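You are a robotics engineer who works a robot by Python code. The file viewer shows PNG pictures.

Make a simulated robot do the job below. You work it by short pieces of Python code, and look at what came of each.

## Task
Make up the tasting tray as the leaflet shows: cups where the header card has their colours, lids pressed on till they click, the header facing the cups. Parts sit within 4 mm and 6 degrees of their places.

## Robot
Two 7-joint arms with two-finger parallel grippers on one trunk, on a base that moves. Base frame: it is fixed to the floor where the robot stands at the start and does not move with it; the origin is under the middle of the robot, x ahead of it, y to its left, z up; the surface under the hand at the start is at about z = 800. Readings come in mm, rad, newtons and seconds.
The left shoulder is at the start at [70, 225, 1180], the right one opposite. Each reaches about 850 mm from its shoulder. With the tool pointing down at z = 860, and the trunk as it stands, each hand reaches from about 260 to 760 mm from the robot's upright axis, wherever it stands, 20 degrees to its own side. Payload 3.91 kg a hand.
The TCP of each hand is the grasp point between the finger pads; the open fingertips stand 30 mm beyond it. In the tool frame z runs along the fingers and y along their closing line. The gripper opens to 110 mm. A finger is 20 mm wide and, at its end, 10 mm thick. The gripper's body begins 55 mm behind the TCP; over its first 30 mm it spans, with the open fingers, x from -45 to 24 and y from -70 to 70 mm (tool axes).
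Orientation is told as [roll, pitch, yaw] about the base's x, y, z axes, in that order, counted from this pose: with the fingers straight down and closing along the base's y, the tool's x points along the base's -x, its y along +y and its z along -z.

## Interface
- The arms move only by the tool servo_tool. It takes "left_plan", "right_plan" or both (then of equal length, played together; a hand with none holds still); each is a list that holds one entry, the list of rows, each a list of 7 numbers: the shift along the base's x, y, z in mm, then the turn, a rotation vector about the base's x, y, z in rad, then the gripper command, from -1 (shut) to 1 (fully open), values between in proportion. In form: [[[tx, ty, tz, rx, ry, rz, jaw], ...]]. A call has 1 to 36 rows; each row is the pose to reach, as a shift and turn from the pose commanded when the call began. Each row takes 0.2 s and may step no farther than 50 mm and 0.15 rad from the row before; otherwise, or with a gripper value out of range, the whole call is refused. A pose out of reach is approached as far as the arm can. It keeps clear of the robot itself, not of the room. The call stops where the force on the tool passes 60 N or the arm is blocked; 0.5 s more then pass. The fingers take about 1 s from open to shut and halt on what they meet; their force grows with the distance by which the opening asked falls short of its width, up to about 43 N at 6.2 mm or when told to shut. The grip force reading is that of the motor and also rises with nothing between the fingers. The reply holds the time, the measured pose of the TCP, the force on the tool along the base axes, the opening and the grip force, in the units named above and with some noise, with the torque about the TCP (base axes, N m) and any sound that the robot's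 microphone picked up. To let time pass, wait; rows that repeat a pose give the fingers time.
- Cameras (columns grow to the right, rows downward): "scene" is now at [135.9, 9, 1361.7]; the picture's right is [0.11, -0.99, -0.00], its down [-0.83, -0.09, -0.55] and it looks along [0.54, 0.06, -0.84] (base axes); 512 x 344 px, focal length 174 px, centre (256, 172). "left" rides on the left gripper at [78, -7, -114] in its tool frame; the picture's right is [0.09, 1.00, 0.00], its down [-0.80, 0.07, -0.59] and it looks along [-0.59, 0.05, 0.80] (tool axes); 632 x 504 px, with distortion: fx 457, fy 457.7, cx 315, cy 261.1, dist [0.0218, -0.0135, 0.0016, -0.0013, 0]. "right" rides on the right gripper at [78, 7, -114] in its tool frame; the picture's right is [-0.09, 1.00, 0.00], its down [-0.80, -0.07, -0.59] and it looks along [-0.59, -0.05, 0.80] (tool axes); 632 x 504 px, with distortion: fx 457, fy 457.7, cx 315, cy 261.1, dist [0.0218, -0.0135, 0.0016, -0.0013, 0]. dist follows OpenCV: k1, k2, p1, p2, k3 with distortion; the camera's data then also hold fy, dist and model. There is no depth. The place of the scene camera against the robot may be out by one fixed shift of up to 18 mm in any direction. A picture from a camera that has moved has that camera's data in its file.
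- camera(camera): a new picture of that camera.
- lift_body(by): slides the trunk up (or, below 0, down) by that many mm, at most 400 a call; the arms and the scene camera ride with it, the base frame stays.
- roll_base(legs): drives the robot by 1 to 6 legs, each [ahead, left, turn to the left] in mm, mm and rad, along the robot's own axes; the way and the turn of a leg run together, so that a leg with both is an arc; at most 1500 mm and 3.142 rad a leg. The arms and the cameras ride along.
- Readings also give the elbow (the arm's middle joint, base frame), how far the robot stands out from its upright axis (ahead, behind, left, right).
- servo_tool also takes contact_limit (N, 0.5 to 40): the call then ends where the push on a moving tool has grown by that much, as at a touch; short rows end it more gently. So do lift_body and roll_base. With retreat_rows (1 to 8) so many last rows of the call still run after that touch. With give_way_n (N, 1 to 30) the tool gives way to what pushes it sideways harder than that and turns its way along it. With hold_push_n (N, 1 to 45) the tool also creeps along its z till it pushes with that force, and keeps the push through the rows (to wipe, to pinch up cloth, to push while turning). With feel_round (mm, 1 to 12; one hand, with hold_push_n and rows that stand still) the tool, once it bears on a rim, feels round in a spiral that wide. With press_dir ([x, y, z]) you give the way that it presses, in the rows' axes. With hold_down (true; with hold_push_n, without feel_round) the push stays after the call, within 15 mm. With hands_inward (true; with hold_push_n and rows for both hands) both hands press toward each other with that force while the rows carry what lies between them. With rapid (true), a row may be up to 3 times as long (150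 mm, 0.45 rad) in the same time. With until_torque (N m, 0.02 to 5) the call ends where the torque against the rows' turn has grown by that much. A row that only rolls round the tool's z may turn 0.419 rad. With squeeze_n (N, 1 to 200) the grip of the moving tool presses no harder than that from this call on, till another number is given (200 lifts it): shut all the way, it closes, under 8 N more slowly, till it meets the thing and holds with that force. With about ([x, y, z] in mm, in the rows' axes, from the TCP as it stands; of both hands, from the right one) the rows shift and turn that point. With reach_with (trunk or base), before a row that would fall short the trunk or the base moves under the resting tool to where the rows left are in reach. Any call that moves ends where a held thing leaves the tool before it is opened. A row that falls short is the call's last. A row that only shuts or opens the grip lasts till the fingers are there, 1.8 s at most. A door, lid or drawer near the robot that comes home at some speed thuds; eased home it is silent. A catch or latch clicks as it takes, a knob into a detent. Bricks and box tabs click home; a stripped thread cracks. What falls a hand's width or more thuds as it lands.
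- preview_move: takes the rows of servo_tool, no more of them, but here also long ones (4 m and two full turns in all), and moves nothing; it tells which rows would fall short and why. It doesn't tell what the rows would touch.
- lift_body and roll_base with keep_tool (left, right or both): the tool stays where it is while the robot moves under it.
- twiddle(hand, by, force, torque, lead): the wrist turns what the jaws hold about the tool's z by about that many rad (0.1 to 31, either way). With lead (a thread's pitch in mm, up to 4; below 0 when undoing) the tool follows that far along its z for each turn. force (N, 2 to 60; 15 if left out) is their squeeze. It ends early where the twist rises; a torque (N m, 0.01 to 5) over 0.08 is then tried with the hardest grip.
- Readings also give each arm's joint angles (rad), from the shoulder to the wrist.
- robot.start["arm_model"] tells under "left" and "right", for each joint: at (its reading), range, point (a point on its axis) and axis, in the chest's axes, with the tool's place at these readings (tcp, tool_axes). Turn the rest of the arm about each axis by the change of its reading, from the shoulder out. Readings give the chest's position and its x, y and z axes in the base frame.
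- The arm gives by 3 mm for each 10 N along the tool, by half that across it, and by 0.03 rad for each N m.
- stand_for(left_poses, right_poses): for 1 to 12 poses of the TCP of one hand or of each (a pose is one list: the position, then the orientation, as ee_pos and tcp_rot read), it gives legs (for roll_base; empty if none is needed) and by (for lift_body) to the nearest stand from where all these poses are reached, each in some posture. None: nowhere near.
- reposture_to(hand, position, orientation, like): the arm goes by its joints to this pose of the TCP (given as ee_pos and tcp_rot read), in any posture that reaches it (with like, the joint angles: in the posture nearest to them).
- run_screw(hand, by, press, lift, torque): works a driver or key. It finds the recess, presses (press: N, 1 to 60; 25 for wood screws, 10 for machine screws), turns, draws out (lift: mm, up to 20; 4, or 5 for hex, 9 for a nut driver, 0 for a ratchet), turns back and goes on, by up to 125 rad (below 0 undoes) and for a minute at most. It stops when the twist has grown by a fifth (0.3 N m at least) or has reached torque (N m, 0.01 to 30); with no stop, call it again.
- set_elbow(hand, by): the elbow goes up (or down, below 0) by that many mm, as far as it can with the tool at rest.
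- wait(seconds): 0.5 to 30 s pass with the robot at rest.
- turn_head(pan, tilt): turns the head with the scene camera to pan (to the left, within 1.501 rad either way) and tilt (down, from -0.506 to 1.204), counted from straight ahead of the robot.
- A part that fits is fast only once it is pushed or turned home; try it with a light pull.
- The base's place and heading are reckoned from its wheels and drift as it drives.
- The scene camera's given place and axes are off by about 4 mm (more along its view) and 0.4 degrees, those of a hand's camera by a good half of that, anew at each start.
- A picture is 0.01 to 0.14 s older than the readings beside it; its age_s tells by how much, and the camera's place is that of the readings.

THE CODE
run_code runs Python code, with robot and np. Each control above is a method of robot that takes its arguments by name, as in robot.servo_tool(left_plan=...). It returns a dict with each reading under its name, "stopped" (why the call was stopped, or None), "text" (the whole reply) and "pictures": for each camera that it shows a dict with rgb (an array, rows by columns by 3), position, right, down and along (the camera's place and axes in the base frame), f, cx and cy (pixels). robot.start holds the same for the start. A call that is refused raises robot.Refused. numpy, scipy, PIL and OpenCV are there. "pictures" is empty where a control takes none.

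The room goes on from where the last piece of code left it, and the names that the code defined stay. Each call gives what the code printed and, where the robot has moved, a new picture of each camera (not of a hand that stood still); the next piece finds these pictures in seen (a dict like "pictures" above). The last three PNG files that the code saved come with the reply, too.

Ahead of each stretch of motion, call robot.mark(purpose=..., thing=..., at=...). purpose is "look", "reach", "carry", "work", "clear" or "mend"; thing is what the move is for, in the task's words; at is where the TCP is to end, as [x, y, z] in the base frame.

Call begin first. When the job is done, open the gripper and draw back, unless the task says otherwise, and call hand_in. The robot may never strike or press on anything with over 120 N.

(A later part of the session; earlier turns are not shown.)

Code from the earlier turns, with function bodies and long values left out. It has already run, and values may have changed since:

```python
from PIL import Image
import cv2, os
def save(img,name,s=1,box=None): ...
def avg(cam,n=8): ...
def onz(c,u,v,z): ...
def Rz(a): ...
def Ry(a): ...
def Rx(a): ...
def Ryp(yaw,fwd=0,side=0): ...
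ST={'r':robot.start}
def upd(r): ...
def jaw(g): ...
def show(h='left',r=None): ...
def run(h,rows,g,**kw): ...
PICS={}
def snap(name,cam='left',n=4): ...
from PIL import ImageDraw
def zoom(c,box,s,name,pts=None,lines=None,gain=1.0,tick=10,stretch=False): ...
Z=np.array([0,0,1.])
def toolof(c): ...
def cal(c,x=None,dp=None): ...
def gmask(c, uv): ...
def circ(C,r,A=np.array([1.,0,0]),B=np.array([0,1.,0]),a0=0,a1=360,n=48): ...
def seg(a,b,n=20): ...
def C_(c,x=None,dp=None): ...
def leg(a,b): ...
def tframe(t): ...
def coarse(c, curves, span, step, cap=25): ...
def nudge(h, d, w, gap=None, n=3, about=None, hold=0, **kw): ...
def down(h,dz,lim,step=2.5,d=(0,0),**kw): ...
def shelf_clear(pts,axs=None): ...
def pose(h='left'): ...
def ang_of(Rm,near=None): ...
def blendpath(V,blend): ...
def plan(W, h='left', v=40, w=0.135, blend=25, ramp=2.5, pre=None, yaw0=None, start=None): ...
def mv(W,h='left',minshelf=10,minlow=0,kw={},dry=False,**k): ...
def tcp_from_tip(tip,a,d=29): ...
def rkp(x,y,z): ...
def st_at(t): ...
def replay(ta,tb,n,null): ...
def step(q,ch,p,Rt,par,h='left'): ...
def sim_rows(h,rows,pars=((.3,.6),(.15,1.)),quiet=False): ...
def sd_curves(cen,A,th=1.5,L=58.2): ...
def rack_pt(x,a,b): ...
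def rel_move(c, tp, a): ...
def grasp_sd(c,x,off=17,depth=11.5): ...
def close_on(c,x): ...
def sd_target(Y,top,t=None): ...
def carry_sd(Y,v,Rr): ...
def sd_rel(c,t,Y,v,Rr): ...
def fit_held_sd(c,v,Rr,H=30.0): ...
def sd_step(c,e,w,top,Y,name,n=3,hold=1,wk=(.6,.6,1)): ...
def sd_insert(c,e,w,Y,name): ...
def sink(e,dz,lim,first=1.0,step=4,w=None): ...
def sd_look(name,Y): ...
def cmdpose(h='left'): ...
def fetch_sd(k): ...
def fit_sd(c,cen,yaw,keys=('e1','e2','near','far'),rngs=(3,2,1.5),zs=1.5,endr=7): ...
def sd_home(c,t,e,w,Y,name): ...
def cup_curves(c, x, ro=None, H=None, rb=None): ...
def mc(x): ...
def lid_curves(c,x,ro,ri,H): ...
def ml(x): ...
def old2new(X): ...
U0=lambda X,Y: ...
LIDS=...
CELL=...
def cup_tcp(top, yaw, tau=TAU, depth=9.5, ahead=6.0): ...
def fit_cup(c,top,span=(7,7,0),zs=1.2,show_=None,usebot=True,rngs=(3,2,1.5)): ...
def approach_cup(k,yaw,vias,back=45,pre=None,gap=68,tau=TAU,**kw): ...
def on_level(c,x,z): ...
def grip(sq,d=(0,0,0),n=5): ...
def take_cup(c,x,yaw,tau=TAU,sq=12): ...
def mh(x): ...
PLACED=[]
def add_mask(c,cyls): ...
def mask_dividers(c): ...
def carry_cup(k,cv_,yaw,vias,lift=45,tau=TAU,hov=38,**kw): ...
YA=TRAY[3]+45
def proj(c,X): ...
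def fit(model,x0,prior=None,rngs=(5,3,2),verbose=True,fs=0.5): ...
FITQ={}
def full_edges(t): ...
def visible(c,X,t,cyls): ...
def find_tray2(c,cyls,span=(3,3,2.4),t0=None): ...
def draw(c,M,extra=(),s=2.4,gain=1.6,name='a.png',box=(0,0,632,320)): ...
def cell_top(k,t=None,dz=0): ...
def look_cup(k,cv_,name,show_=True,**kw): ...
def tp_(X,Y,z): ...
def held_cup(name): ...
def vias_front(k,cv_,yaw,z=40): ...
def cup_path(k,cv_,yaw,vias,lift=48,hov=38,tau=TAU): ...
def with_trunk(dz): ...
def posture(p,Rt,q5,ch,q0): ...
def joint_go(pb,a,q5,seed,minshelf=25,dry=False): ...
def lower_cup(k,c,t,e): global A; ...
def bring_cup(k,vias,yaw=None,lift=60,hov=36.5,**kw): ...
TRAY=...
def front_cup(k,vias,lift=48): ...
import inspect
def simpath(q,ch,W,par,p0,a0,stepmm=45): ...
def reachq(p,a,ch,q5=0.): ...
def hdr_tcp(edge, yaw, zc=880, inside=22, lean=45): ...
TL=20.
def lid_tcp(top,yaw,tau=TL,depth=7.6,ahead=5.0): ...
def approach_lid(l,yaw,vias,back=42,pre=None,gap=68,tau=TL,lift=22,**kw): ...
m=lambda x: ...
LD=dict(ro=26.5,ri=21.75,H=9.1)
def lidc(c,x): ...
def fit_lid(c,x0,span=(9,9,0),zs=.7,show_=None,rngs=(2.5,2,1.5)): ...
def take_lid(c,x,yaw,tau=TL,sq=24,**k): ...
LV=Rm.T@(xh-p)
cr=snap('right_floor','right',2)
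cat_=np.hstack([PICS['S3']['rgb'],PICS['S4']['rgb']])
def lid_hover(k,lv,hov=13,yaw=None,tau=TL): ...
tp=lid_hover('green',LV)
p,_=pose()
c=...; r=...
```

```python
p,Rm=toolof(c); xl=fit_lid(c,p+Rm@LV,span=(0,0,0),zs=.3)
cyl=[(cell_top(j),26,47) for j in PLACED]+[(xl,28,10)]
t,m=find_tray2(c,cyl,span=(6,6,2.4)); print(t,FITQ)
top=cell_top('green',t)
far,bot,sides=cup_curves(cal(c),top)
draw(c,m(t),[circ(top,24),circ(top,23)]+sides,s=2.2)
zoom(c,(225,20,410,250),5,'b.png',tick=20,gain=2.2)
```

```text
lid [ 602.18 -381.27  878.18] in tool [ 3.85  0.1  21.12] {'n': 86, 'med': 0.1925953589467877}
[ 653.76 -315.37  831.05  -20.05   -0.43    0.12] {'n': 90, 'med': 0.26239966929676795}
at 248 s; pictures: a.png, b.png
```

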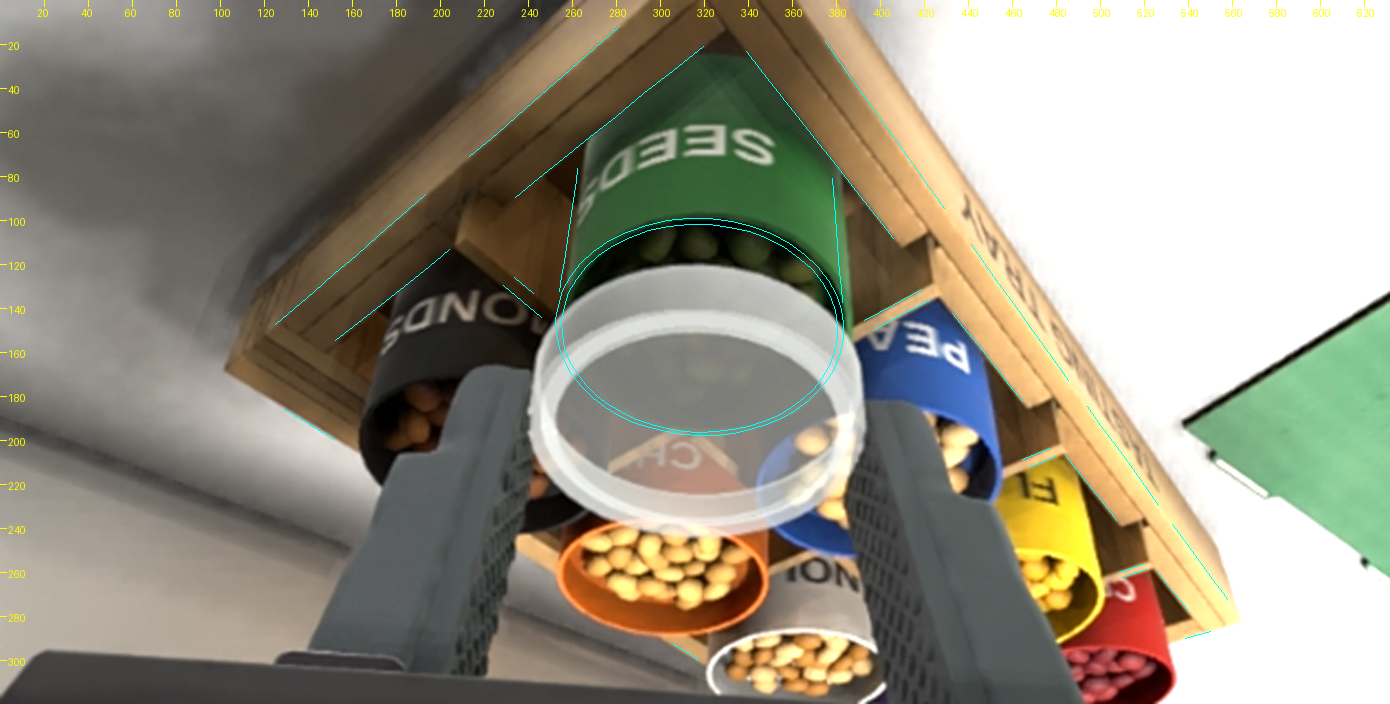

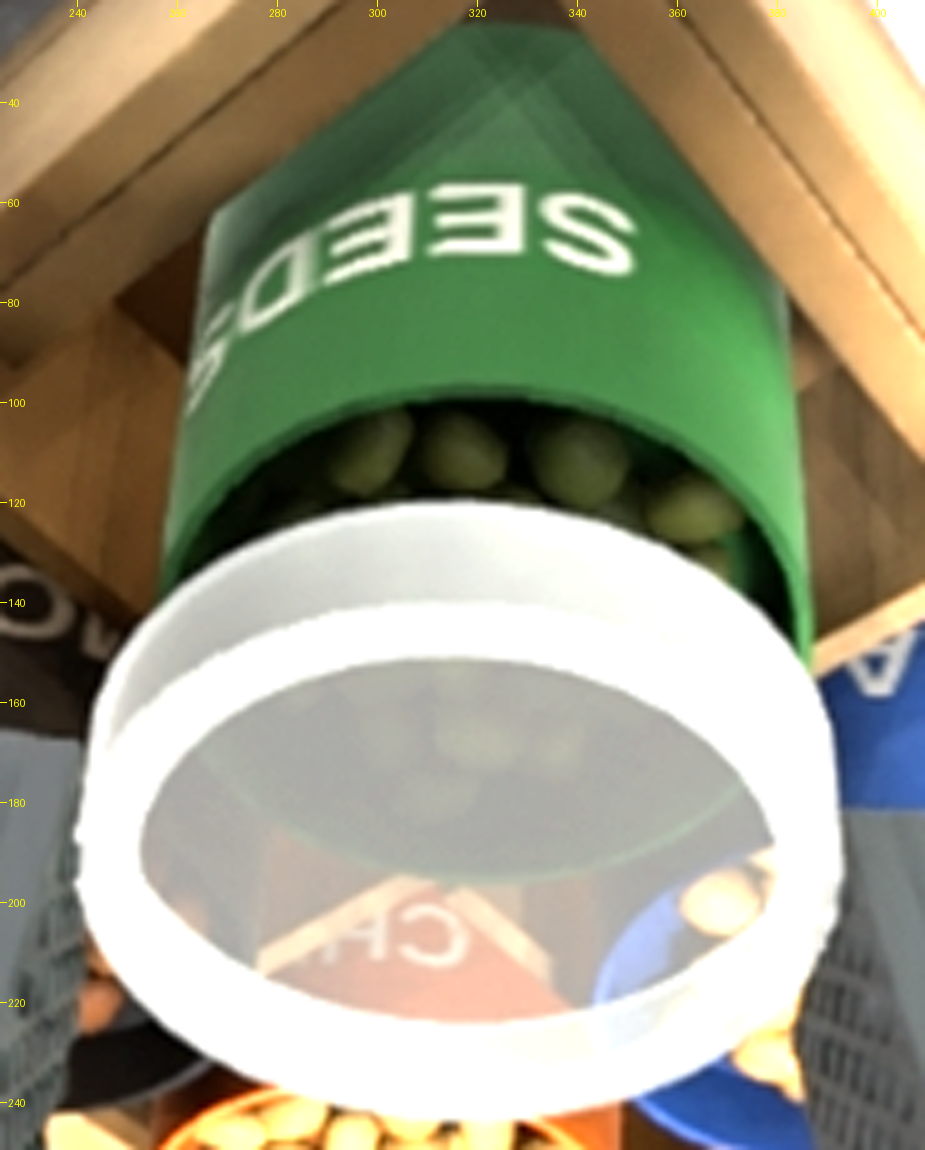

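```python
LIDDED=[]; COFF={k:np.zeros(2) for k in CELL}
def cyl_mask(c,top,r,H):
    m=np.zeros((504*2,632*2),np.uint8); P=proj(cal(c),np.vstack([circ(top,r),circ(np.array(top)-Z*H,r)]))
    cv2.fillConvexPoly(m,cv2.convexHull((P*2).astype(np.int32)),1); return m>0
def inmask(m,uv): return m[np.clip((uv[:,1]*2).astype(int),0,1007),np.clip((uv[:,0]*2).astype(int),0,1263)]
def cup_at(k,t=None):
    o,A_=tframe(TRAY if t is None else t); return cell_top(k,t)+A_@[*COFF[k],0]
def rim_curves(c,x,ri=22.9):
    cc=cal(c); d=np.array(x[:3])-cc['position']; az=np.degrees(np.arctan2(d[1],d[0])); half=np.degrees(np.arccos(24/np.hypot(*d[:2])))
    L=[circ(x[:3],ri,a0=az+180-half+6,a1=az+180+half-6,n=36),circ(x[:3],24,a0=az-(180-half)+3,a1=az+(180-half)-3,n=48)]
    for a in np.radians([az+180-half,az+180+half]):
        u=24*np.array([np.cos(a),np.sin(a),0]); L.append(seg(x[:3]+u-Z*1.5,x[:3]+u-Z*22,12))
    return L
def rim_fit(c,k,t,xl=None,span=2.4,zs=.7,z0=None,thr=1.2,ri=22.9):
    top=cup_at(k,t); cc=cal(c)
    if z0 is not None: top[2]=z0
    hid=np.zeros((1008,1264),bool)
    if xl is not None: hid|=cyl_mask(c,xl,27.6,LD['H']+.6)&~cyl_mask(c,xl,20.3,0)
    if xl is not None: hid|=cyl_mask(c,xl,27.6,0)&~cyl_mask(c,xl-Z*LD['H'],23,0)
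    for j in CELL:
        y=cup_at(j,t)
        if j!=k and np.linalg.norm((y-cc['position'])[:2])<np.linalg.norm((top-cc['position'])[:2])-5: hid|=cyl_mask(c,y+Z*(2.5 if j in LIDDED else 0),28 if j in LIDDED else 25.8,25)
    V=lambda x:[~inmask(hid,proj(cc,X))&~gmask(c,proj(cc,X)) for X in rim_curves(c,x,ri)]
    v=V(top)
    if span:
        L=[X[u] for X,u in zip(rim_curves(c,top,ri),v) if u.sum()>4]; top=top+coarse(c,L,(span,span,0),(.2,.2,1),cap=7)[1:]; v=V(top)
    m=lambda x:[(C_(c),X,dict(thr=thr,vis=u)) for X,u in zip(rim_curves(c,x,ri),v)]
    x=fit(m,top,prior=lambda x:[(x[2]-top[2])/zs],rngs=(1.5,1.2,1.2),verbose=False); return x,m
def dots(c,M,box,s,name,gain=2.,extra=()):
    im=zoom(c,box,s,None,tick=20,gain=1.0); a=np.array(im).astype(float)/255; im=Image.fromarray((255*np.clip(a*1.25,0,1)**.6).astype(np.uint8)); d=ImageDraw.Draw(im)
    for a_,X,o in list(M)+[(cal(c),X,{}) for X in extra]:
        for u,v in proj(a_,X[o['vis']] if 'vis' in o else X) if len(X[o['vis']] if 'vis' in o else X) else []:
            x_,y_=(u-box[0]+.5)*s-.5,(v-box[1]+.5)*s-.5; d.ellipse([x_-1.3,y_-1.3,x_+1.3,y_+1.3],fill=(255,0,255))
    im.save(name)
for zs in (.05,5):
  for ri in (22.8,23.0):
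    xc,mc=rim_fit(c,'green',t,xl,zs=zs,ri=ri); print(zs,ri,xc,FITQ,'rel tray',tframe(t)[1].T@(xc-cell_top('green',t)))
xc,mc=rim_fit(c,'green',t,xl); dots(c,mc(xc),(225,40,410,250),5,'a.png')
F_=Rz(np.radians(YA)); print('lid bottom - cup top (fwd,left,up)',F_.T@(p+Rm@LV-Z*LD['H']-xc),F_.T@(xl-Z*LD['H']-xc))
for k in ('orange','blue','white','black'):
    xk,_=rim_fit(c,k,t,xl,zs=5); print(k,tframe(t)[1].T@(xk-cell_top(k,t)),FITQ)
```

```text
0.05 22.8 [ 598.9  -381.81  858.06] {'n': 76, 'med': 0.20831908070224645} rel tray [-1.76 -0.22  0.01]
0.05 23.0 [ 599.1  -381.71  858.06] {'n': 78, 'med': 0.237440043394262} rel tray [-1.6  -0.06  0.01]
5 22.8 [ 598.42 -382.1   858.83] {'n': 75, 'med': 0.12754998937206316} rel tray [-2.1  -0.66  0.78]
5 23.0 [ 598.76 -381.91  858.58] {'n': 76, 'med': 0.1718338938240272} rel tray [-1.85 -0.36  0.53]
lid bottom - cup top (fwd,left,up) [ 3.89 -0.87 10.08] [ 3.49 -0.87 10.48]
orange [ 1.33  0.12 -0.77] {'n': 62, 'med': 0.27347359594958776}
blue [-1.66  1.7  -0.57] {'n': 28, 'med': 0.23064481246199114}
white [ 0.55 -1.92  0.01] {'n': 30, 'med': 0.19045909405820186}
black [-0.92 -1.64 -0.55] {'n': 32, 'med': 0.21967390680681573}
at 248 s; pictures: a.png
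```

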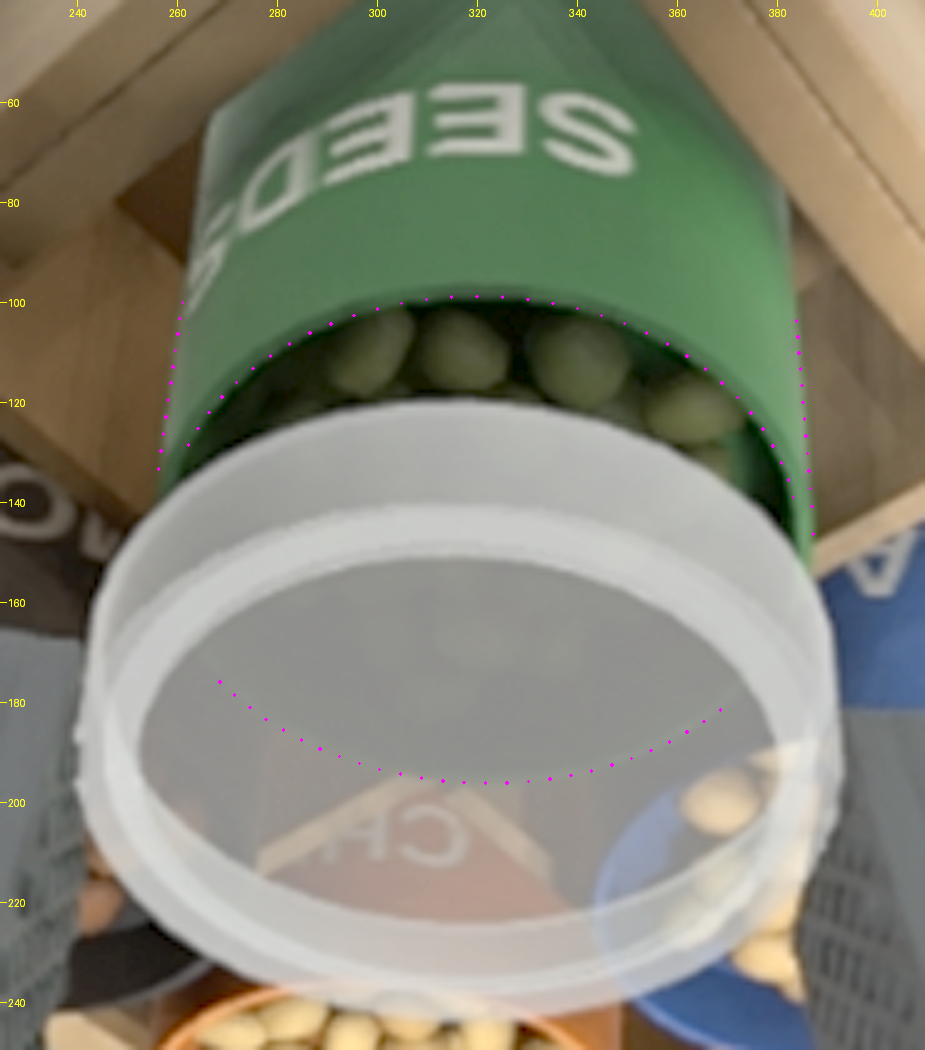

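```python
def look_lid(k,name,span=(3,3,2.4),show_=True,t0=None,z0=None):
    global TRAYN
    c=snap(name,'left',6); p,Rm=toolof(c); xl=fit_lid(c,p+Rm@LV,span=(0,0,0),zs=1.5)
    cyl=[(cell_top(j,TRAYN)+Z*(2.5 if j in LIDDED else 0),28 if j in LIDDED else 26,48) for j in PLACED]+[(xl,28,10)]
    t,m=find_tray2(c,cyl,span=span,t0=TRAYN); fq=dict(FITQ)
    xc,mc=rim_fit(c,k,t,xl,z0=z0); F_=Rz(np.radians(YA)); e=F_.T@(xl-Z*LD['H']-xc)
    print('   tray',t,fq,'\n   cup rel cell',tframe(t)[1].T@(xc-cell_top(k,t)),FITQ,'\n   LID OFF (fwd,left,up)',e)
    if show_: dots(c,mc(xc),(215,50,420,260),4.5,'a.png',extra=lidc(c,xl))
    return c,t,e,xc,xl
TRAYN=np.array(t[:4]); COFF['green']=np.array([-1.7,-.3]); A=Rz(np.radians(YA))
nudge('left',A@[-3.6,.87,-7],[0,0,0],n=3)
c,t,e,xc,xl=look_lid('green','near_green')
```

```text
left t 248.6 pos [594.7, -384.2, 891.5] rpy [ -0.1 -20.1  25. ] F [-0.7, 0.6, 0.0] M [-0.04, 0.0, -0.01] gap 51.9 21.0 stop None
   q [ 0.04  0.29  0.24  1.7  -0.06 -1.59  0.98] elbow [223.7, -233.9, 1010.4] J5z 1056 shelf 36 chest [-55.2, -412.8, 1295.5]
   !! ["left joints allow a turn about the tool's z of: [5.061, -3.316]"]
   lid [ 598.88 -384.55  871.26] in tool [ 3.86  0.07 21.05] {'n': 83, 'med': 0.18546671124673894}
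   tray [ 653.9  -316.89  829.86  -19.8     0.69   -0.28] {'n': 99, 'med': 0.32653541432843447} 
   cup rel cell [-2.19 -0.74  1.  ] {'n': 35, 'med': 0.19887088992351312} 
   LID OFF (fwd,left,up) [-0.16 -0.63  4.31]
at 249 s; pictures: scene, left, a.png
```

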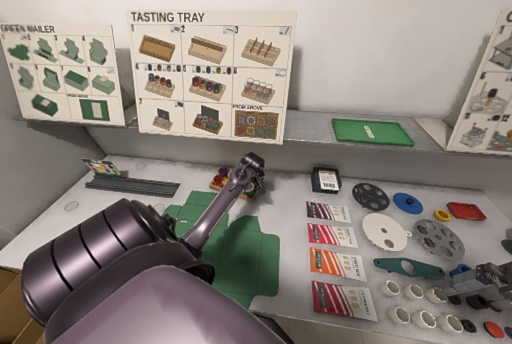

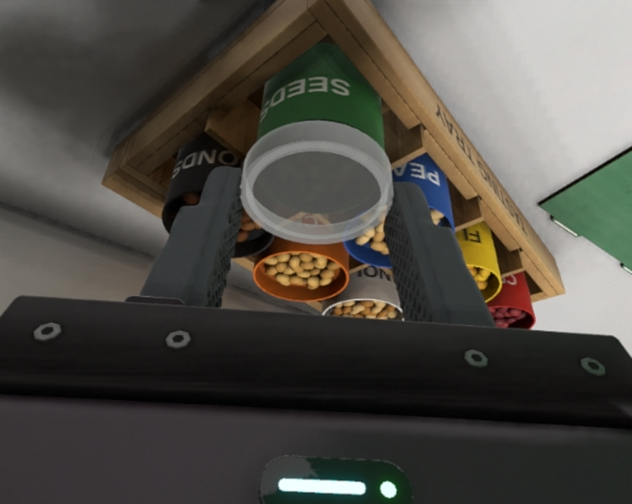

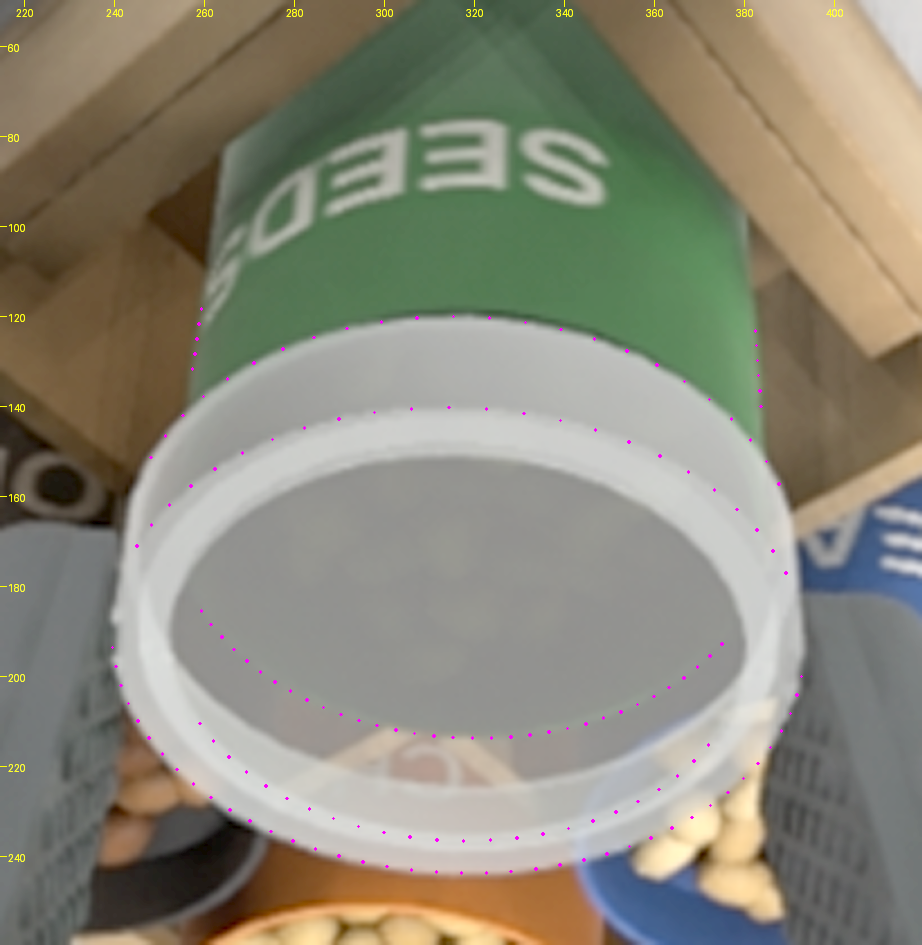

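```python
def zavg():
    return np.mean([toolof(robot.camera(camera='left')['pictures']['left'] | dict(cam='left'))[0] for _ in range(8)],0)
pz0=pose()[0]; print(pz0,toolof(c)[0])
r=sink(np.array([e[0]+.3,e[1],0]),13,5,first=1.2,step=2.5)
c,t,e,xc,xl=look_lid('green','touch_green'); print(toolof(c)[0])
```

```text
[ 595.15 -385.16  891.92] [ 595.61 -386.12  892.35]
left t 250.5 pos [593.1, -385.3, 884.7] rpy [ -0.1 -20.1  25. ] F [-0.1, -0.8, 0.6] M [0.02, 0.01, -0.02] gap 51.9 20.9 stop stopped in row 7 (left hand): the force on the tool changed by as much as was asked; the commanded pose now lies on the row's line, as far along as the tool got
   q [ 0.03  0.29  0.23  1.69 -0.05 -1.57  0.98] elbow [220.4, -236.9, 1011.0] J5z 1051 shelf 42 chest [-54.9, -412.8, 1295.4]
   !! ["left joints allow a turn about the tool's z of: [5.236, -3.316]", "stopped in row 7 (left hand): the force on the tool changed by as much as was asked; the commanded pose now lies on the row's line, as far along as the tool got"]
   lid [ 596.16 -384.9   865.08] in tool [ 4.9   0.04 19.37] {'n': 70, 'med': 0.3781368940522944}
Traceback (most recent call last):
  File "code111", line 5, in <module>
    c,t,e,xc,xl=look_lid('green','touch_green'); print(toolof(c)[0])
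                ~~~~~~~~^^^^^^^^^^^^^^^^^^^^^^^
  File "code110", line 6, in look_lid
    xc,mc=rim_fit(c,k,t,xl,z0=z0); F_=Rz(np.radians(YA)); e=F_.T@(xl-Z*LD['H']-xc)
          ~~~~~~~^^^^^^^^^^^^^^^^
  File "code109", line 26, in rim_fit
    L=[X[u] for X,u in zip(rim_curves(c,top,ri),v) if u.sum()>4]; top=top+coarse(c,L,(span,span,0),(.2,.2,1),cap=7)[1:]; v=V(top)
                                                                          ~~~~~~^^^^^^^^^^^^^^^^^^^^^^^^^^^^^^^^^^^
  File "code35", line 4, in coarse
    cc=cal(c); img=smooth(c,1.0); X=np.vstack(curves); N=np.vstack([normals(cc,x)[1] for x in curves]); uv=proj(cc,X)
                                    ~~~~~~~~~^^^^^^^^
ValueError: need at least one array to concatenate
at 251 s; pictures: scene, left
```

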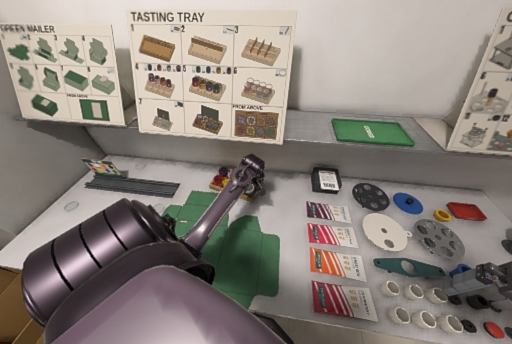

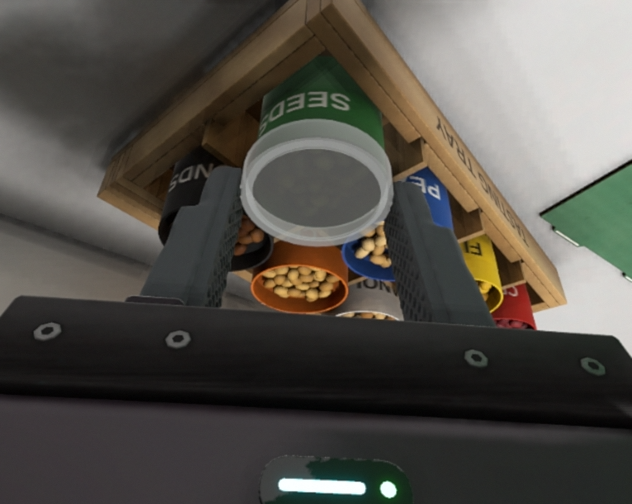

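```python
c=PICS['touch_green']; p,Rm=toolof(c); print(p)
def lidc_t(c,x):
    # x: top centre, pitch (deg, + = far side up), roll
    F_=Rz(np.radians(ang_of(toolof(c)[1])[0])); Rt=F_@Ry(-np.radians(x[3]))@Rx(np.radians(x[4] if len(x)>4 else 0))@F_.T
    cc=cal(c); c2=dict(cc,position=x[:3]+Rt.T@(cc['position']-x[:3]))
    return [x[:3]+(X-x[:3])@Rt.T for X in lid_curves(c2,x[:3],LD['ro'],LD['ri'],LD['H'])]
def fit_lid_t(c,x0,a0=(0,0),zs=1.):
    best=None
    for a in a0:
        m=lambda x:[(C_(c),X,dict(thr=1.5)) for X in lidc_t(c,x)]
        x=fit(m,np.r_[x0,a,0],prior=lambda x:[(x[2]-x0[2])/zs,x[4]/1.],rngs=(3,2,1.5),verbose=False)
        if best is None or FITQ['med']<best[0]: best=(FITQ['med'],x,dict(FITQ))
    p,Rm=toolof(c); x=best[1]; print('   lid',x,'in tool',Rm.T@(x[:3]-p),best[2]); return x
for nm in ('heldlid_a','hovlid_green','near_green','touch_green'):
    cc_=PICS[nm]; p,Rm=toolof(cc_); xl=fit_lid_t(cc_,p+Rm@LV,a0=(0,4,8))
cyl=[(cell_top(j,TRAYN),26,48) for j in PLACED]+[(xl[:3],28,10)]
t,m=find_tray2(c,cyl,t0=TRAYN); print(t,FITQ); o,A_=tframe(t); print(A_.T@(xl[:3]-cell_top('green',t)), A.T@(xl[:3]-cup_at('green',t)))
dots(c,[],(215,50,420,260),4.5,'a.png',extra=lidc_t(c,xl))
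zoom(c,(215,50,420,260),4.5,'b.png',tick=20,stretch=[20,99.8])
```

```text
[ 594.31 -385.81  884.95]
   lid [513.68  97.8  810.87  -0.1    0.11] in tool [ 3.74  0.09 21.29] {'n': 69, 'med': 0.18047973379902063}
   lid [ 601.84 -381.47  878.64   -0.09    0.09] in tool [ 4.06  0.06 20.55] {'n': 76, 'med': 0.17182105940996714}
   lid [ 598.92 -384.56  871.26    0.1    -0.25] in tool [ 3.83  0.05 21.06] {'n': 80, 'med': 0.13215216545465364}
   lid [ 597.52 -384.26  863.86    2.57    0.22] in tool [ 3.91  0.05 21.03] {'n': 86, 'med': 0.15544452656149416}
[ 653.62 -316.25  829.06  -19.75    0.08    0.04] {'n': 88, 'med': 0.302808619850358}
[-2.83 -1.96  7.8 ] [-1.97 -0.38  7.8 ]
at 251 s; pictures: a.png, b.png
```

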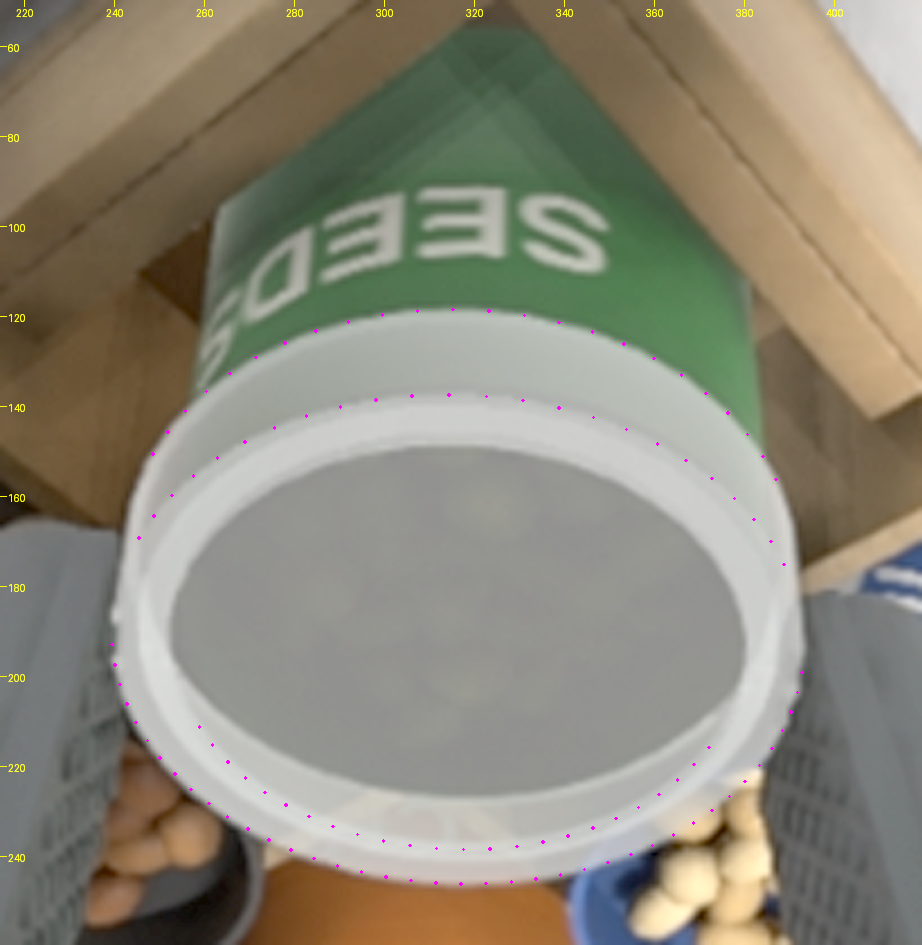

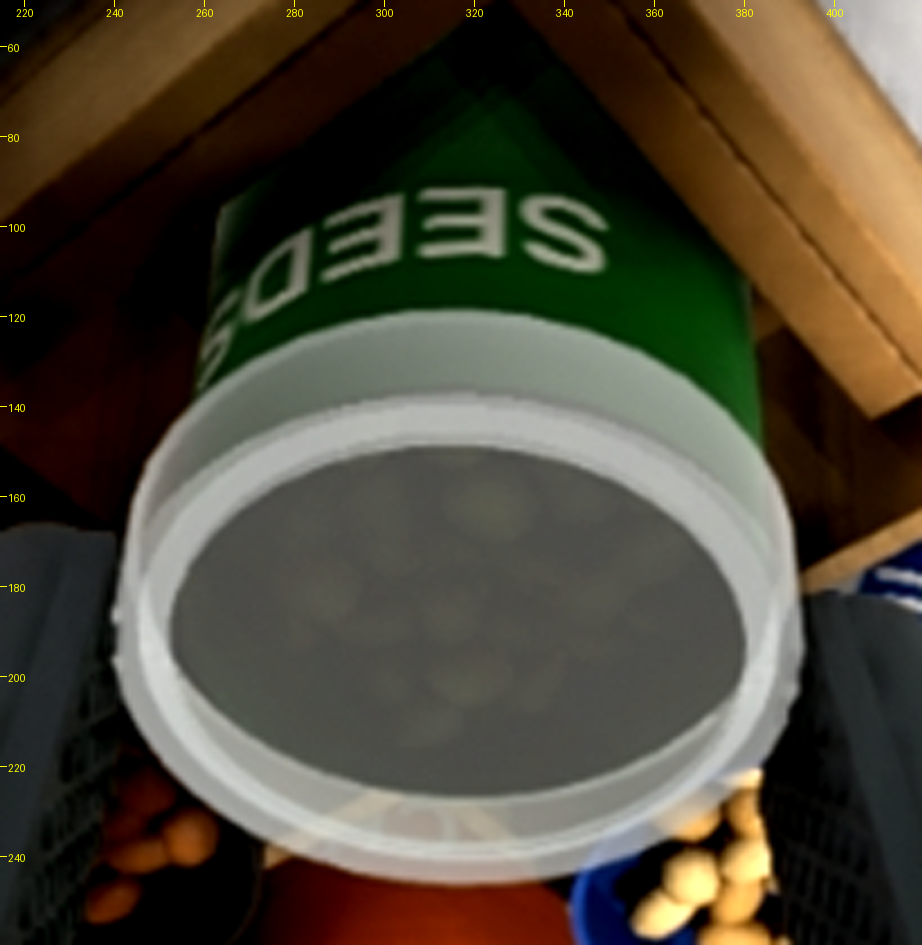

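```python
def lid_state(k,name,show_=True,a0=(0,4,-4)):
    c=snap(name,'left',6); p,Rm=toolof(c); xl=fit_lid_t(c,p+Rm@LV,a0=a0)
    cyl=[(cell_top(j,TRAYN)+Z*(2.5 if j in LIDDED else 0),28 if j in LIDDED else 26,48) for j in PLACED]+[(xl[:3],28,10)]
    t,m=find_tray2(c,cyl,t0=TRAYN); e=A.T@(xl[:3]-cup_at(k,t)); print('   tray',t,FITQ,'\n   lid top - cup top',e,'pitch %.1f'%xl[3])
    if show_: dots(c,[],(215,50,420,260),4.5,'a.png',extra=lidc_t(c,xl))
    return c,t,e,xl
TRAYN=np.array([653.7,-316.3,829.4,-19.78])
d=A@[2.6,.4,0]
rows=[[*map(float,d*f+Z*z),0,0,0,jaw(0)] for f,z in ((.5,.3),(1,.3),(1,0),(1,-1.5),(1,-3.5),(1,-5.5),(1,-7.5),(1,-9))]
r=run('left',rows,0,contact_limit=6)
c,t,e,xl=lid_state('green','in_green')
```

```text
left t 252.8 pos [596.1, -385.2, 879.3] rpy [  0.1 -20.2  25. ] F [0.8, -0.4, 1.9] M [0.05, -0.02, 0.01] gap 51.9 21.6 stop stopped in row 8 (left hand): the force on the tool changed by as much as was asked; the commanded pose now lies on the row's line, as far along as the tool got
   q [ 0.03  0.3   0.23  1.67 -0.05 -1.55  0.98] elbow [221.1, -237.7, 1010.2] J5z 1046 shelf 47 chest [-55.5, -412.9, 1295.5]
   !! ["left joints allow a turn about the tool's z of: [5.236, -3.316]", 'heard: snap', "stopped in row 8 (left hand): the force on the tool changed by as much as was asked; the commanded pose now lies on the row's line, as far along as the tool got"]
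   lid [ 599.55 -383.26  858.1     0.74   -0.06] in tool [ 3.65  0.04 21.68] {'n': 87, 'med': 0.2302592976015389}
   tray [ 653.06 -316.01  829.77  -19.77    0.46    0.17] {'n': 82, 'med': 0.270570814706496} 
   lid top - cup top [ 0.72 -0.84  1.33] pitch 0.7
at 253 s; pictures: scene, left, a.png
```

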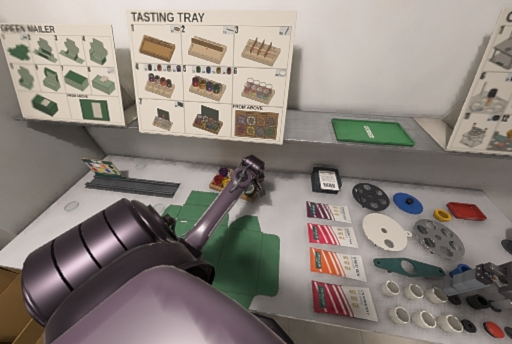

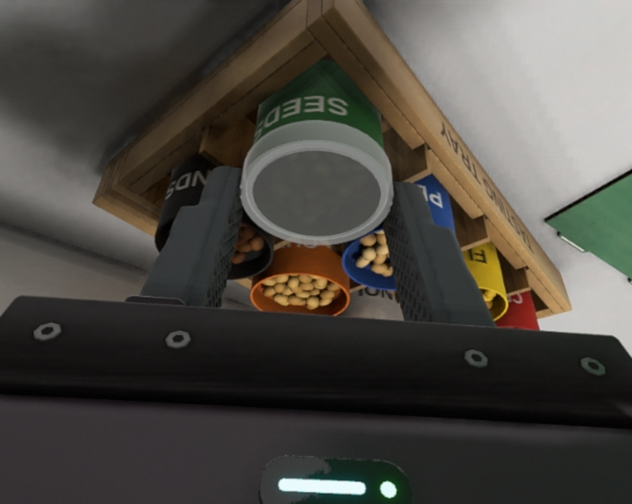

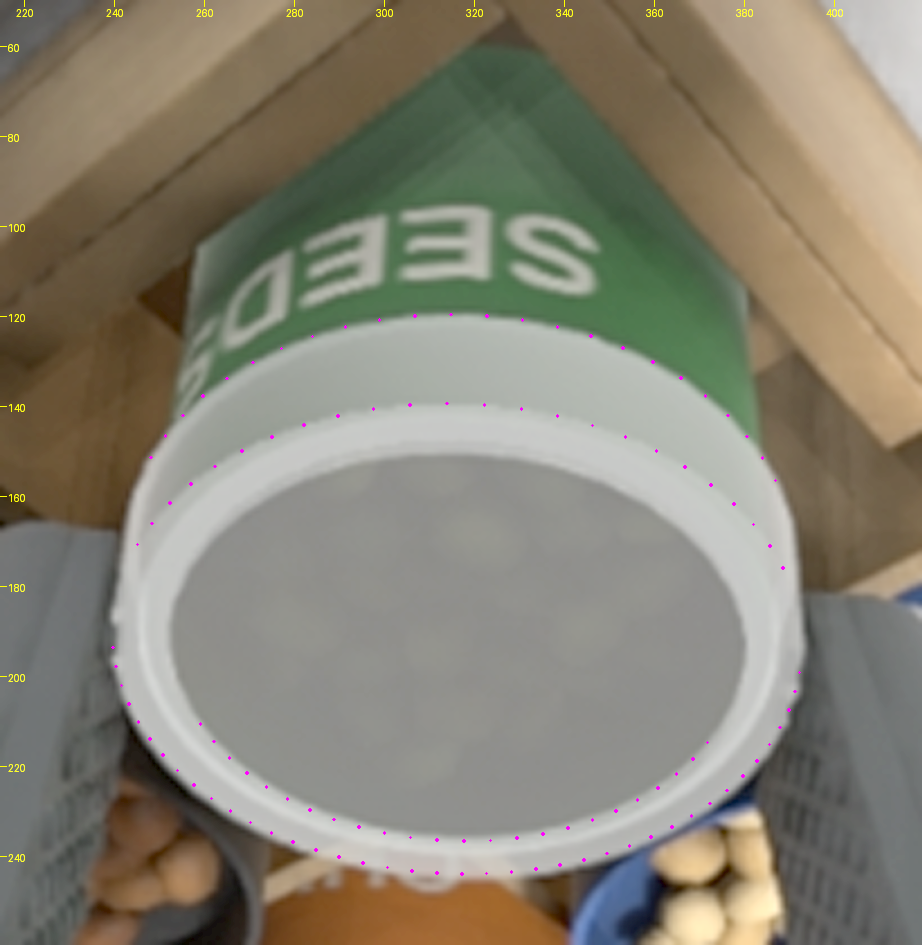

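```python
robot.mark(purpose="work", thing="lid on the green cup", at=[596,-385,879])
c0=c
r=nudge('left',[0,0,4.5],[0,0,0],n=2,hold=2); c1=snap('pull_green','left',4)
r=down('left',8,11,step=2); c2=snap('press_green','left',4)
ims=[np.array(zoom(x,(225,30,410,250),2.4,None,tick=20,gain=1.7)) for x in (c0,c1,c2)]; Image.fromarray(np.hstack(ims)).save('a.png')
```

```text
left t 253.6 pos [595.9, -385.3, 882.6] rpy [ -0.1 -20.1  25. ] F [0.7, -0.2, -1.5] M [0.01, 0.0, 0.01] gap 51.9 20.9 stop None
   q [ 0.03  0.29  0.24  1.68 -0.05 -1.56  0.97] elbow [223.4, -235.6, 1010.9] J5z 1049 shelf 43 chest [-55.2, -412.8, 1295.5]
   !! ["left joints allow a turn about the tool's z of: [5.236, -3.316]"]
left t 254.7 pos [595.6, -384.4, 879.8] rpy [  0.2 -20.5  25. ] F [-0.6, -1.1, 9.1] M [0.21, 0.06, 0.03] gap 51.9 21.3 stop None
   q [ 0.03  0.3   0.22  1.67 -0.04 -1.55  0.98] elbow [223.2, -232.1, 1012.0] J5z 1047 shelf 46 chest [-55.6, -413.9, 1296.1]
   !! ["left joints allow a turn about the tool's z of: [5.76, -3.84]"]
at 255 s; pictures: scene, a.png
```

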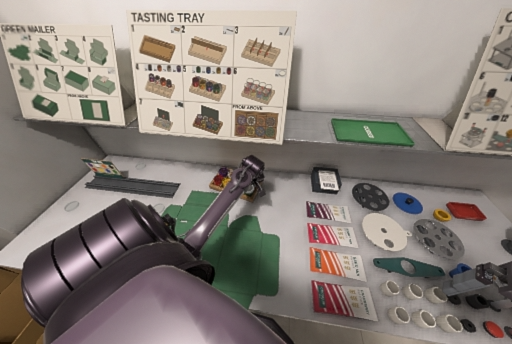

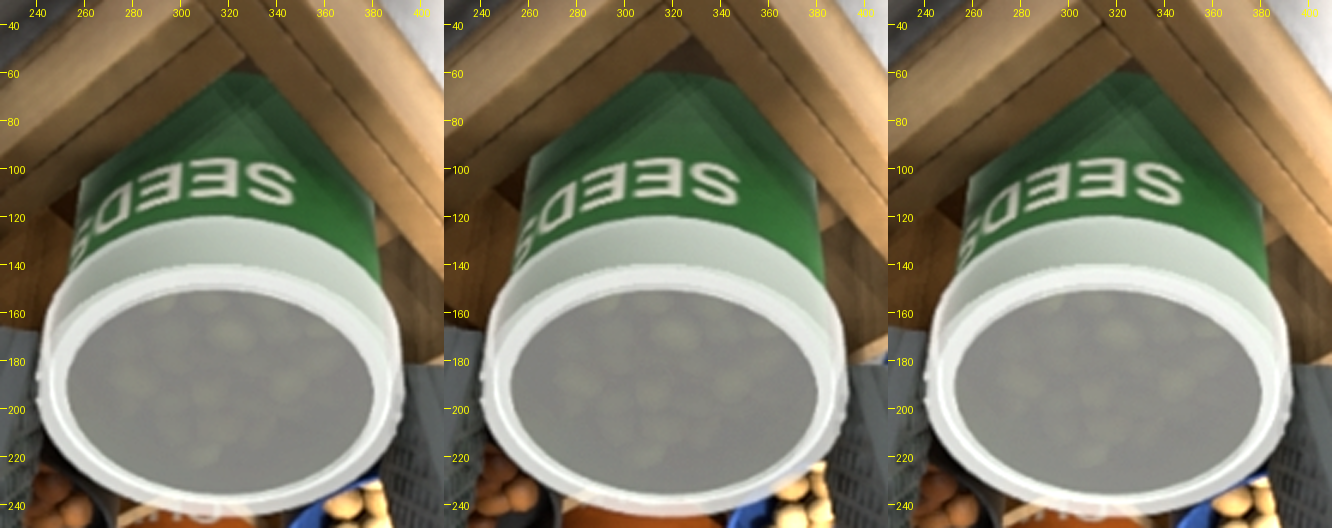

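```python
LIDDED=[]
for nm,pz in (('hovlid_green',899.3),('near_green',891.9)):
    cc_=PICS[nm]; p,Rm=toolof(cc_); xl=p+Rm@np.array([3.8,.06,21.15])
    cyl=[(cell_top(j,TRAYN),26,48) for j in PLACED]+[(xl,28,10)]
    t,m=find_tray2(cc_,cyl,t0=TRAYN)
    for gap in (pz-886.5,):
        xc,mc=rim_fit(cc_,'green',t,xl,z0=xl[2]-9.1-gap,zs=.05); print(nm,p,t,'e',A.T@(xl-Z*9.1-xc),'rel',tframe(t)[1].T@(xc-cell_top('green',t)),FITQ)
for nm in ('touch_green','in_green','press_green'):
    cc_=PICS[nm]; p,Rm=toolof(cc_); xl=p+Rm@np.array([3.8,.06,21.15])
    cyl=[(cell_top(j,TRAYN),26,48) for j in PLACED]+[(xl,28,10)]
    t,m=find_tray2(cc_,cyl,t0=TRAYN); print(nm,p,t,'lid rel cell',tframe(t)[1].T@(xl-cell_top('green',t)),FITQ)
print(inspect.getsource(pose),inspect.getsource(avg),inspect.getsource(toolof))
```

```text
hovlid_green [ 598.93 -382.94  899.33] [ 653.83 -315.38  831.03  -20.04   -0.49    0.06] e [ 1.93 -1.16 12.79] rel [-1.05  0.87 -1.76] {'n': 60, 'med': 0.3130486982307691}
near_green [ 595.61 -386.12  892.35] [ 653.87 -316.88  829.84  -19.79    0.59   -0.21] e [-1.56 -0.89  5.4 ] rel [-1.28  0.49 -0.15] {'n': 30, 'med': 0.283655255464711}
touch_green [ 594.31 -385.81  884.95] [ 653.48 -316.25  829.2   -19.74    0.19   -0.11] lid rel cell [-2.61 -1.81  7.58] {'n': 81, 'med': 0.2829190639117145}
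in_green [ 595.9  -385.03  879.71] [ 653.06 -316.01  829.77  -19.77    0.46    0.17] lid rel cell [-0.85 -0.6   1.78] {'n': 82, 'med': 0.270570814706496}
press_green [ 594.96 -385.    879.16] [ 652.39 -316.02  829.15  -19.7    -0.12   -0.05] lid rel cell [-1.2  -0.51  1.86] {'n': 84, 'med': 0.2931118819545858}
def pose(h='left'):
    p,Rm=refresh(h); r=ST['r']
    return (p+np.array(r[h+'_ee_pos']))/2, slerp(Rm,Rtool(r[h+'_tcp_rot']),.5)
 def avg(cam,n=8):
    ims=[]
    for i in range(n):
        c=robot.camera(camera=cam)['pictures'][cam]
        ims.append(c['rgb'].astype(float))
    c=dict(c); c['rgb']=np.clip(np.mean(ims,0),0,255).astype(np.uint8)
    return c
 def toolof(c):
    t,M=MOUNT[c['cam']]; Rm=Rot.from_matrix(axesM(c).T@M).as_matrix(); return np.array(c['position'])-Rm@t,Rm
at 255 s; pictures: none, as the robot has not moved
```

```python
LIDDED=['green']; COFF['green']=np.array([-1.0,-.55]); COFF.update(black=np.array([-.6,-1.]),blue=np.array([-1.,1.2]),orange=np.array([.8,0.]),white=np.array([.3,-1.2]))
TRAYN=np.array([653.1,-316.1,829.3,-19.75]); ZC=856.2
robot.mark(purpose="clear", thing="lid on the green cup", at=[596,-385,902])
c=approach_lid('b',30,[(np.array([545,-230,905]),(27,TL),62)],pre=[58,58],lift=27)
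if c is not None: x=fit_lid(c,LIDS['b'],show_=3.5)
```

```text
sim: err 0.0 shelf 25 wall 455 lowest 844 elbowz 993 self 31 q [ 0.07  0.08  1.59  1.71 -0.45 -1.44  0.09] rows 16
left t 260.5 pos [488.3, 14.7, 870.0] rpy [ -0.2 -19.7  29.9] F [-0.1, 0.5, 0.3] M [0.02, 0.02, -0.01] gap 68.1 0.0 stop None
   q [ 0.07  0.07  1.58  1.7  -0.39 -1.44  0.03] elbow [183.4, -269.5, 997.2] J5z 1035 shelf 148 chest [-55.7, -412.1, 1295.7]
   !! ["left joints allow a turn about the tool's z of: [4.887, -6.283]"]
   lid [504.33  23.17 809.81] in tool [ 2.28  0.9  62.87] {'n': 99, 'med': 0.16018808048233793}
at 261 s; pictures: scene, left, a.png
```

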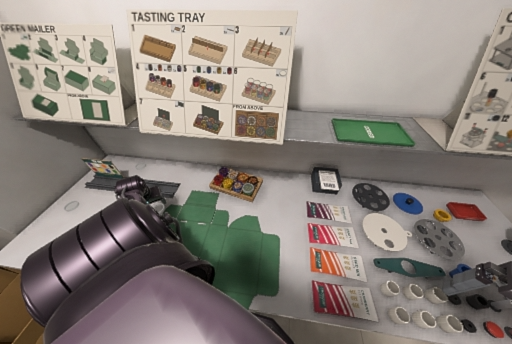

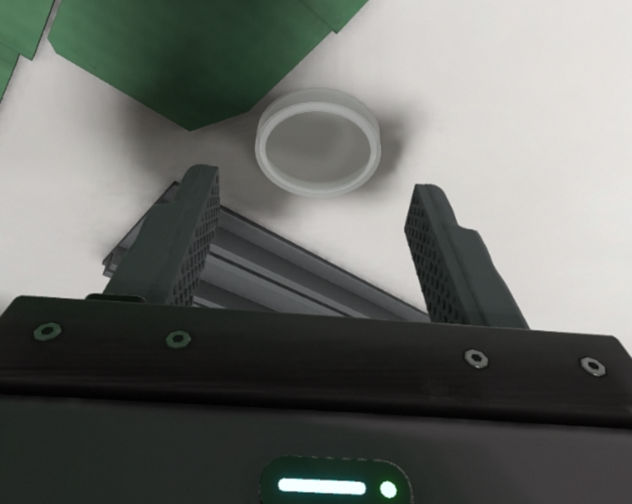

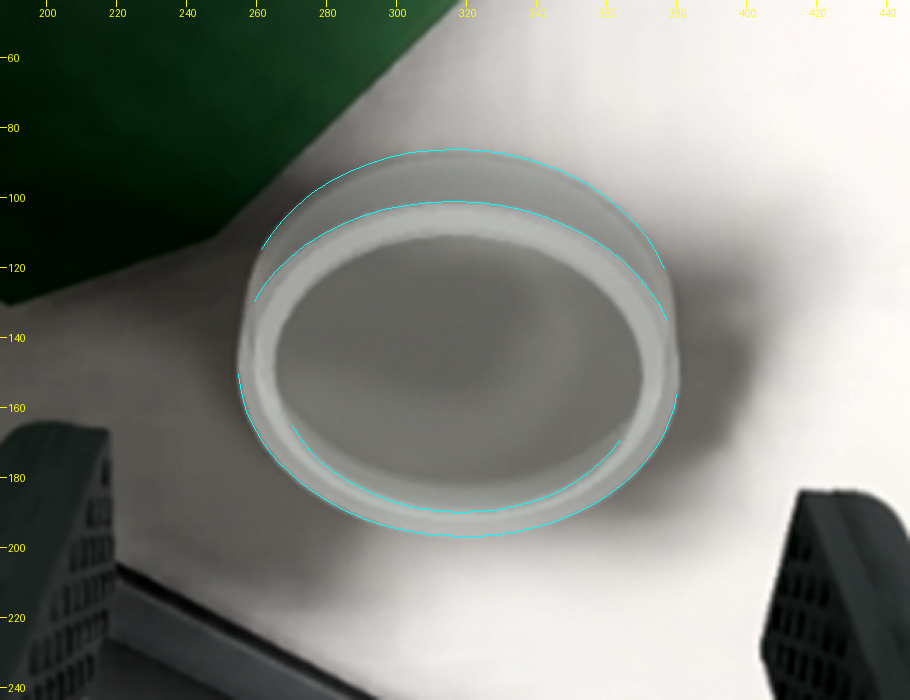

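```python
fl=np.array([onz(cal(c),u,v,802.5) for u,v in ((247,111),(190,131),(333,32))]); print(fl)
for yw in (30,40,48): print(yw,((fl-x)@Rz(np.radians(yw)))[:,:2].round(1).tolist())
```

```text
[[507.96  -9.39 802.5 ]
 [531.6  -24.14 802.5 ]
 [461.31  -0.83 802.5 ]]
30 [[-13.1, -30.0], [-0.0, -54.6], [-49.3, 0.7]]
40 [[-18.1, -27.3], [-9.5, -53.8], [-48.4, 9.3]]
48 [[-21.8, -24.5], [-16.9, -51.9], [-46.6, 15.9]]
at 261 s; pictures: none, as the robot has not moved
```

```python
def held_lid(name,x):
    global LV
    c=snap('heldlid_'+name,'left',6); p,Rm=toolof(c); pa,Ra=pose(); x0=np.r_[x[:2],810.45+p[2]-pa[2]]
    xh=fit_lid(c,x0,span=(3,3,0),zs=.3); xh=fit_lid_t(c,xh,a0=(0,),zs=.3); LV=Rm.T@(xh[:3]-p); return c,xh
def carry_lid(k,vias,tau=TL,gap=10,lift=35,side=1.3,**kw):
    Rm=Ryp(YA,tau); top=cup_at(k,TRAYN); top[2]=ZC; tp=top+Z*(gap+LD['H'])-Rm@LV+A@[0,side,0]; p,_=pose()
    if not kw.get('dry'): robot.mark(purpose="carry", thing="lid for the %s cup"%k, at=[float(x) for x in tp-Z*(gap+7)])
    W=[(p+Z*lift,None)]+vias+[(tp+[-24,32,5],(YA,tau)),(tp,(YA,tau))]
    return mv(W,blend=[20]+[90]*len(vias)+[25],**kw)
def look_lid(k,name,span=(3,3,2.4),show_=True,thr=1.2):
    global TRAYN
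    c=snap(name,'left',8); p,Rm=toolof(c); pa,Ra=pose(); x0=p+Rm@LV; xl=fit_lid_t(c,x0,a0=(0,),zs=.15); pitch=xl[3]; xl=xl[:3]
    gap=(pa+Ra@(Rm.T@(xl-p)))[2]-LD['H']-ZC
    cyl=[(cup_at(j,TRAYN)+Z*(2.5 if j in LIDDED else 0),28 if j in LIDDED else 26,48) for j in PLACED]+[(xl,28,10)]
    t,m=find_tray2(c,cyl,span=span,t0=TRAYN); fq=dict(FITQ)
    xc,mc=rim_fit(c,k,t,xl,z0=xl[2]-LD['H']-gap,zs=.12,thr=thr); e=A.T@(xl-Z*LD['H']-xc); rel_=tframe(t)[1].T@(xc-cell_top(k,t))
    print('   tray',t,fq,'\n   cup rel cell',rel_,FITQ,'\n   LID OFF (fwd,left,up)',e,'pitch %.1f'%pitch)
    if show_: dots(c,mc(xc),(205,40,430,260),4.2,'a.png',extra=lidc(c,xl))
    return c,t,e,rel_
r=take_lid(c,x,42)
if r and 50.5<r['left_finger_gap']<53.5:
    c,xh=held_lid('b',x)
    if abs(xh[3])<1.5:
        r=carry_lid('black',[(np.array([545,-110,900]),(33,TL))])
        if r: c,t,e,rel_=look_lid('black','hovlid_black')
```

```text
sim: err 0.0 shelf 145 wall 453 lowest 802 elbowz 997 self 55 q [-0.06  0.1   1.41  1.57 -0.24 -1.31  0.29] rows 6
left t 262.8 pos [500.8, 20.1, 834.8] rpy [  0.1 -19.8  42.1] F [0.0, -0.2, -0.4] M [0.01, 0.03, 0.02] gap 61.9 0.1 stop None
   q [-0.04  0.1   1.41  1.58 -0.18 -1.32  0.23] elbow [168.3, -241.4, 1001.9] J5z 1009 shelf 153 chest [-55.8, -412.1, 1295.7]
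   !! ["left joints allow a turn about the tool's z of: [5.061, -6.109]"]
left t 264.0 pos [501.0, 19.9, 835.1] rpy [ -0.1 -19.9  42.2] F [0.1, 0.9, 0.4] M [0.03, -0.02, 0.02] gap 51.6 20.5 stop None
   q [-0.04  0.1   1.41  1.58 -0.18 -1.32  0.23] elbow [165.3, -240.7, 998.8] J5z 1009 shelf 153 chest [-55.8, -412.1, 1295.7]
   !! ["left joints allow a turn about the tool's z of: [5.061, -6.109]"]
   lid [507.15  22.46 810.28] in tool [ 3.3   0.   25.06] {'n': 84, 'med': 0.1997031616061457}
   lid [507.16  22.46 810.26  -0.1    0.41] in tool [ 3.3  -0.   25.08] {'n': 89, 'med': 0.1952998523377032}
sim: err 0.0 shelf 18 wall 454 lowest 811 elbowz 995 self 49 q [ 0.22  0.33  0.18  1.5   0.02 -1.57  0.9 ] rows 15
left t 267.5 pos [642.5, -402.6, 899.4] rpy [  0.1 -19.8  25.5] F [-0.4, 0.0, -0.1] M [0.02, -0.01, -0.01] gap 51.6 20.1 stop None
   q [ 0.21  0.33  0.18  1.51  0.09 -1.57  0.84] elbow [268.7, -259.6, 1021.6] J5z 1063 shelf 19 chest [-54.9, -413.8, 1295.1]
   !! ["left joints allow a turn about the tool's z of: [5.76, -4.887]"]
   lid [ 648.06 -400.31  874.91   -0.2     0.28] in tool [ 3.37 -0.03 25.03] {'n': 78, 'med': 0.146431920971305}
   tray [ 653.75 -316.21  829.93  -19.76   -0.81   -7.95] {'n': 78, 'med': 0.18401244307811393} 
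   cup rel cell [-0.01 -1.01 -0.61] {'n': 51, 'med': 0.21223622136748282} 
   LID OFF (fwd,left,up) [-2.11  3.42  9.49] pitch -0.2
at 267 s; pictures: scene, left, a.png
```

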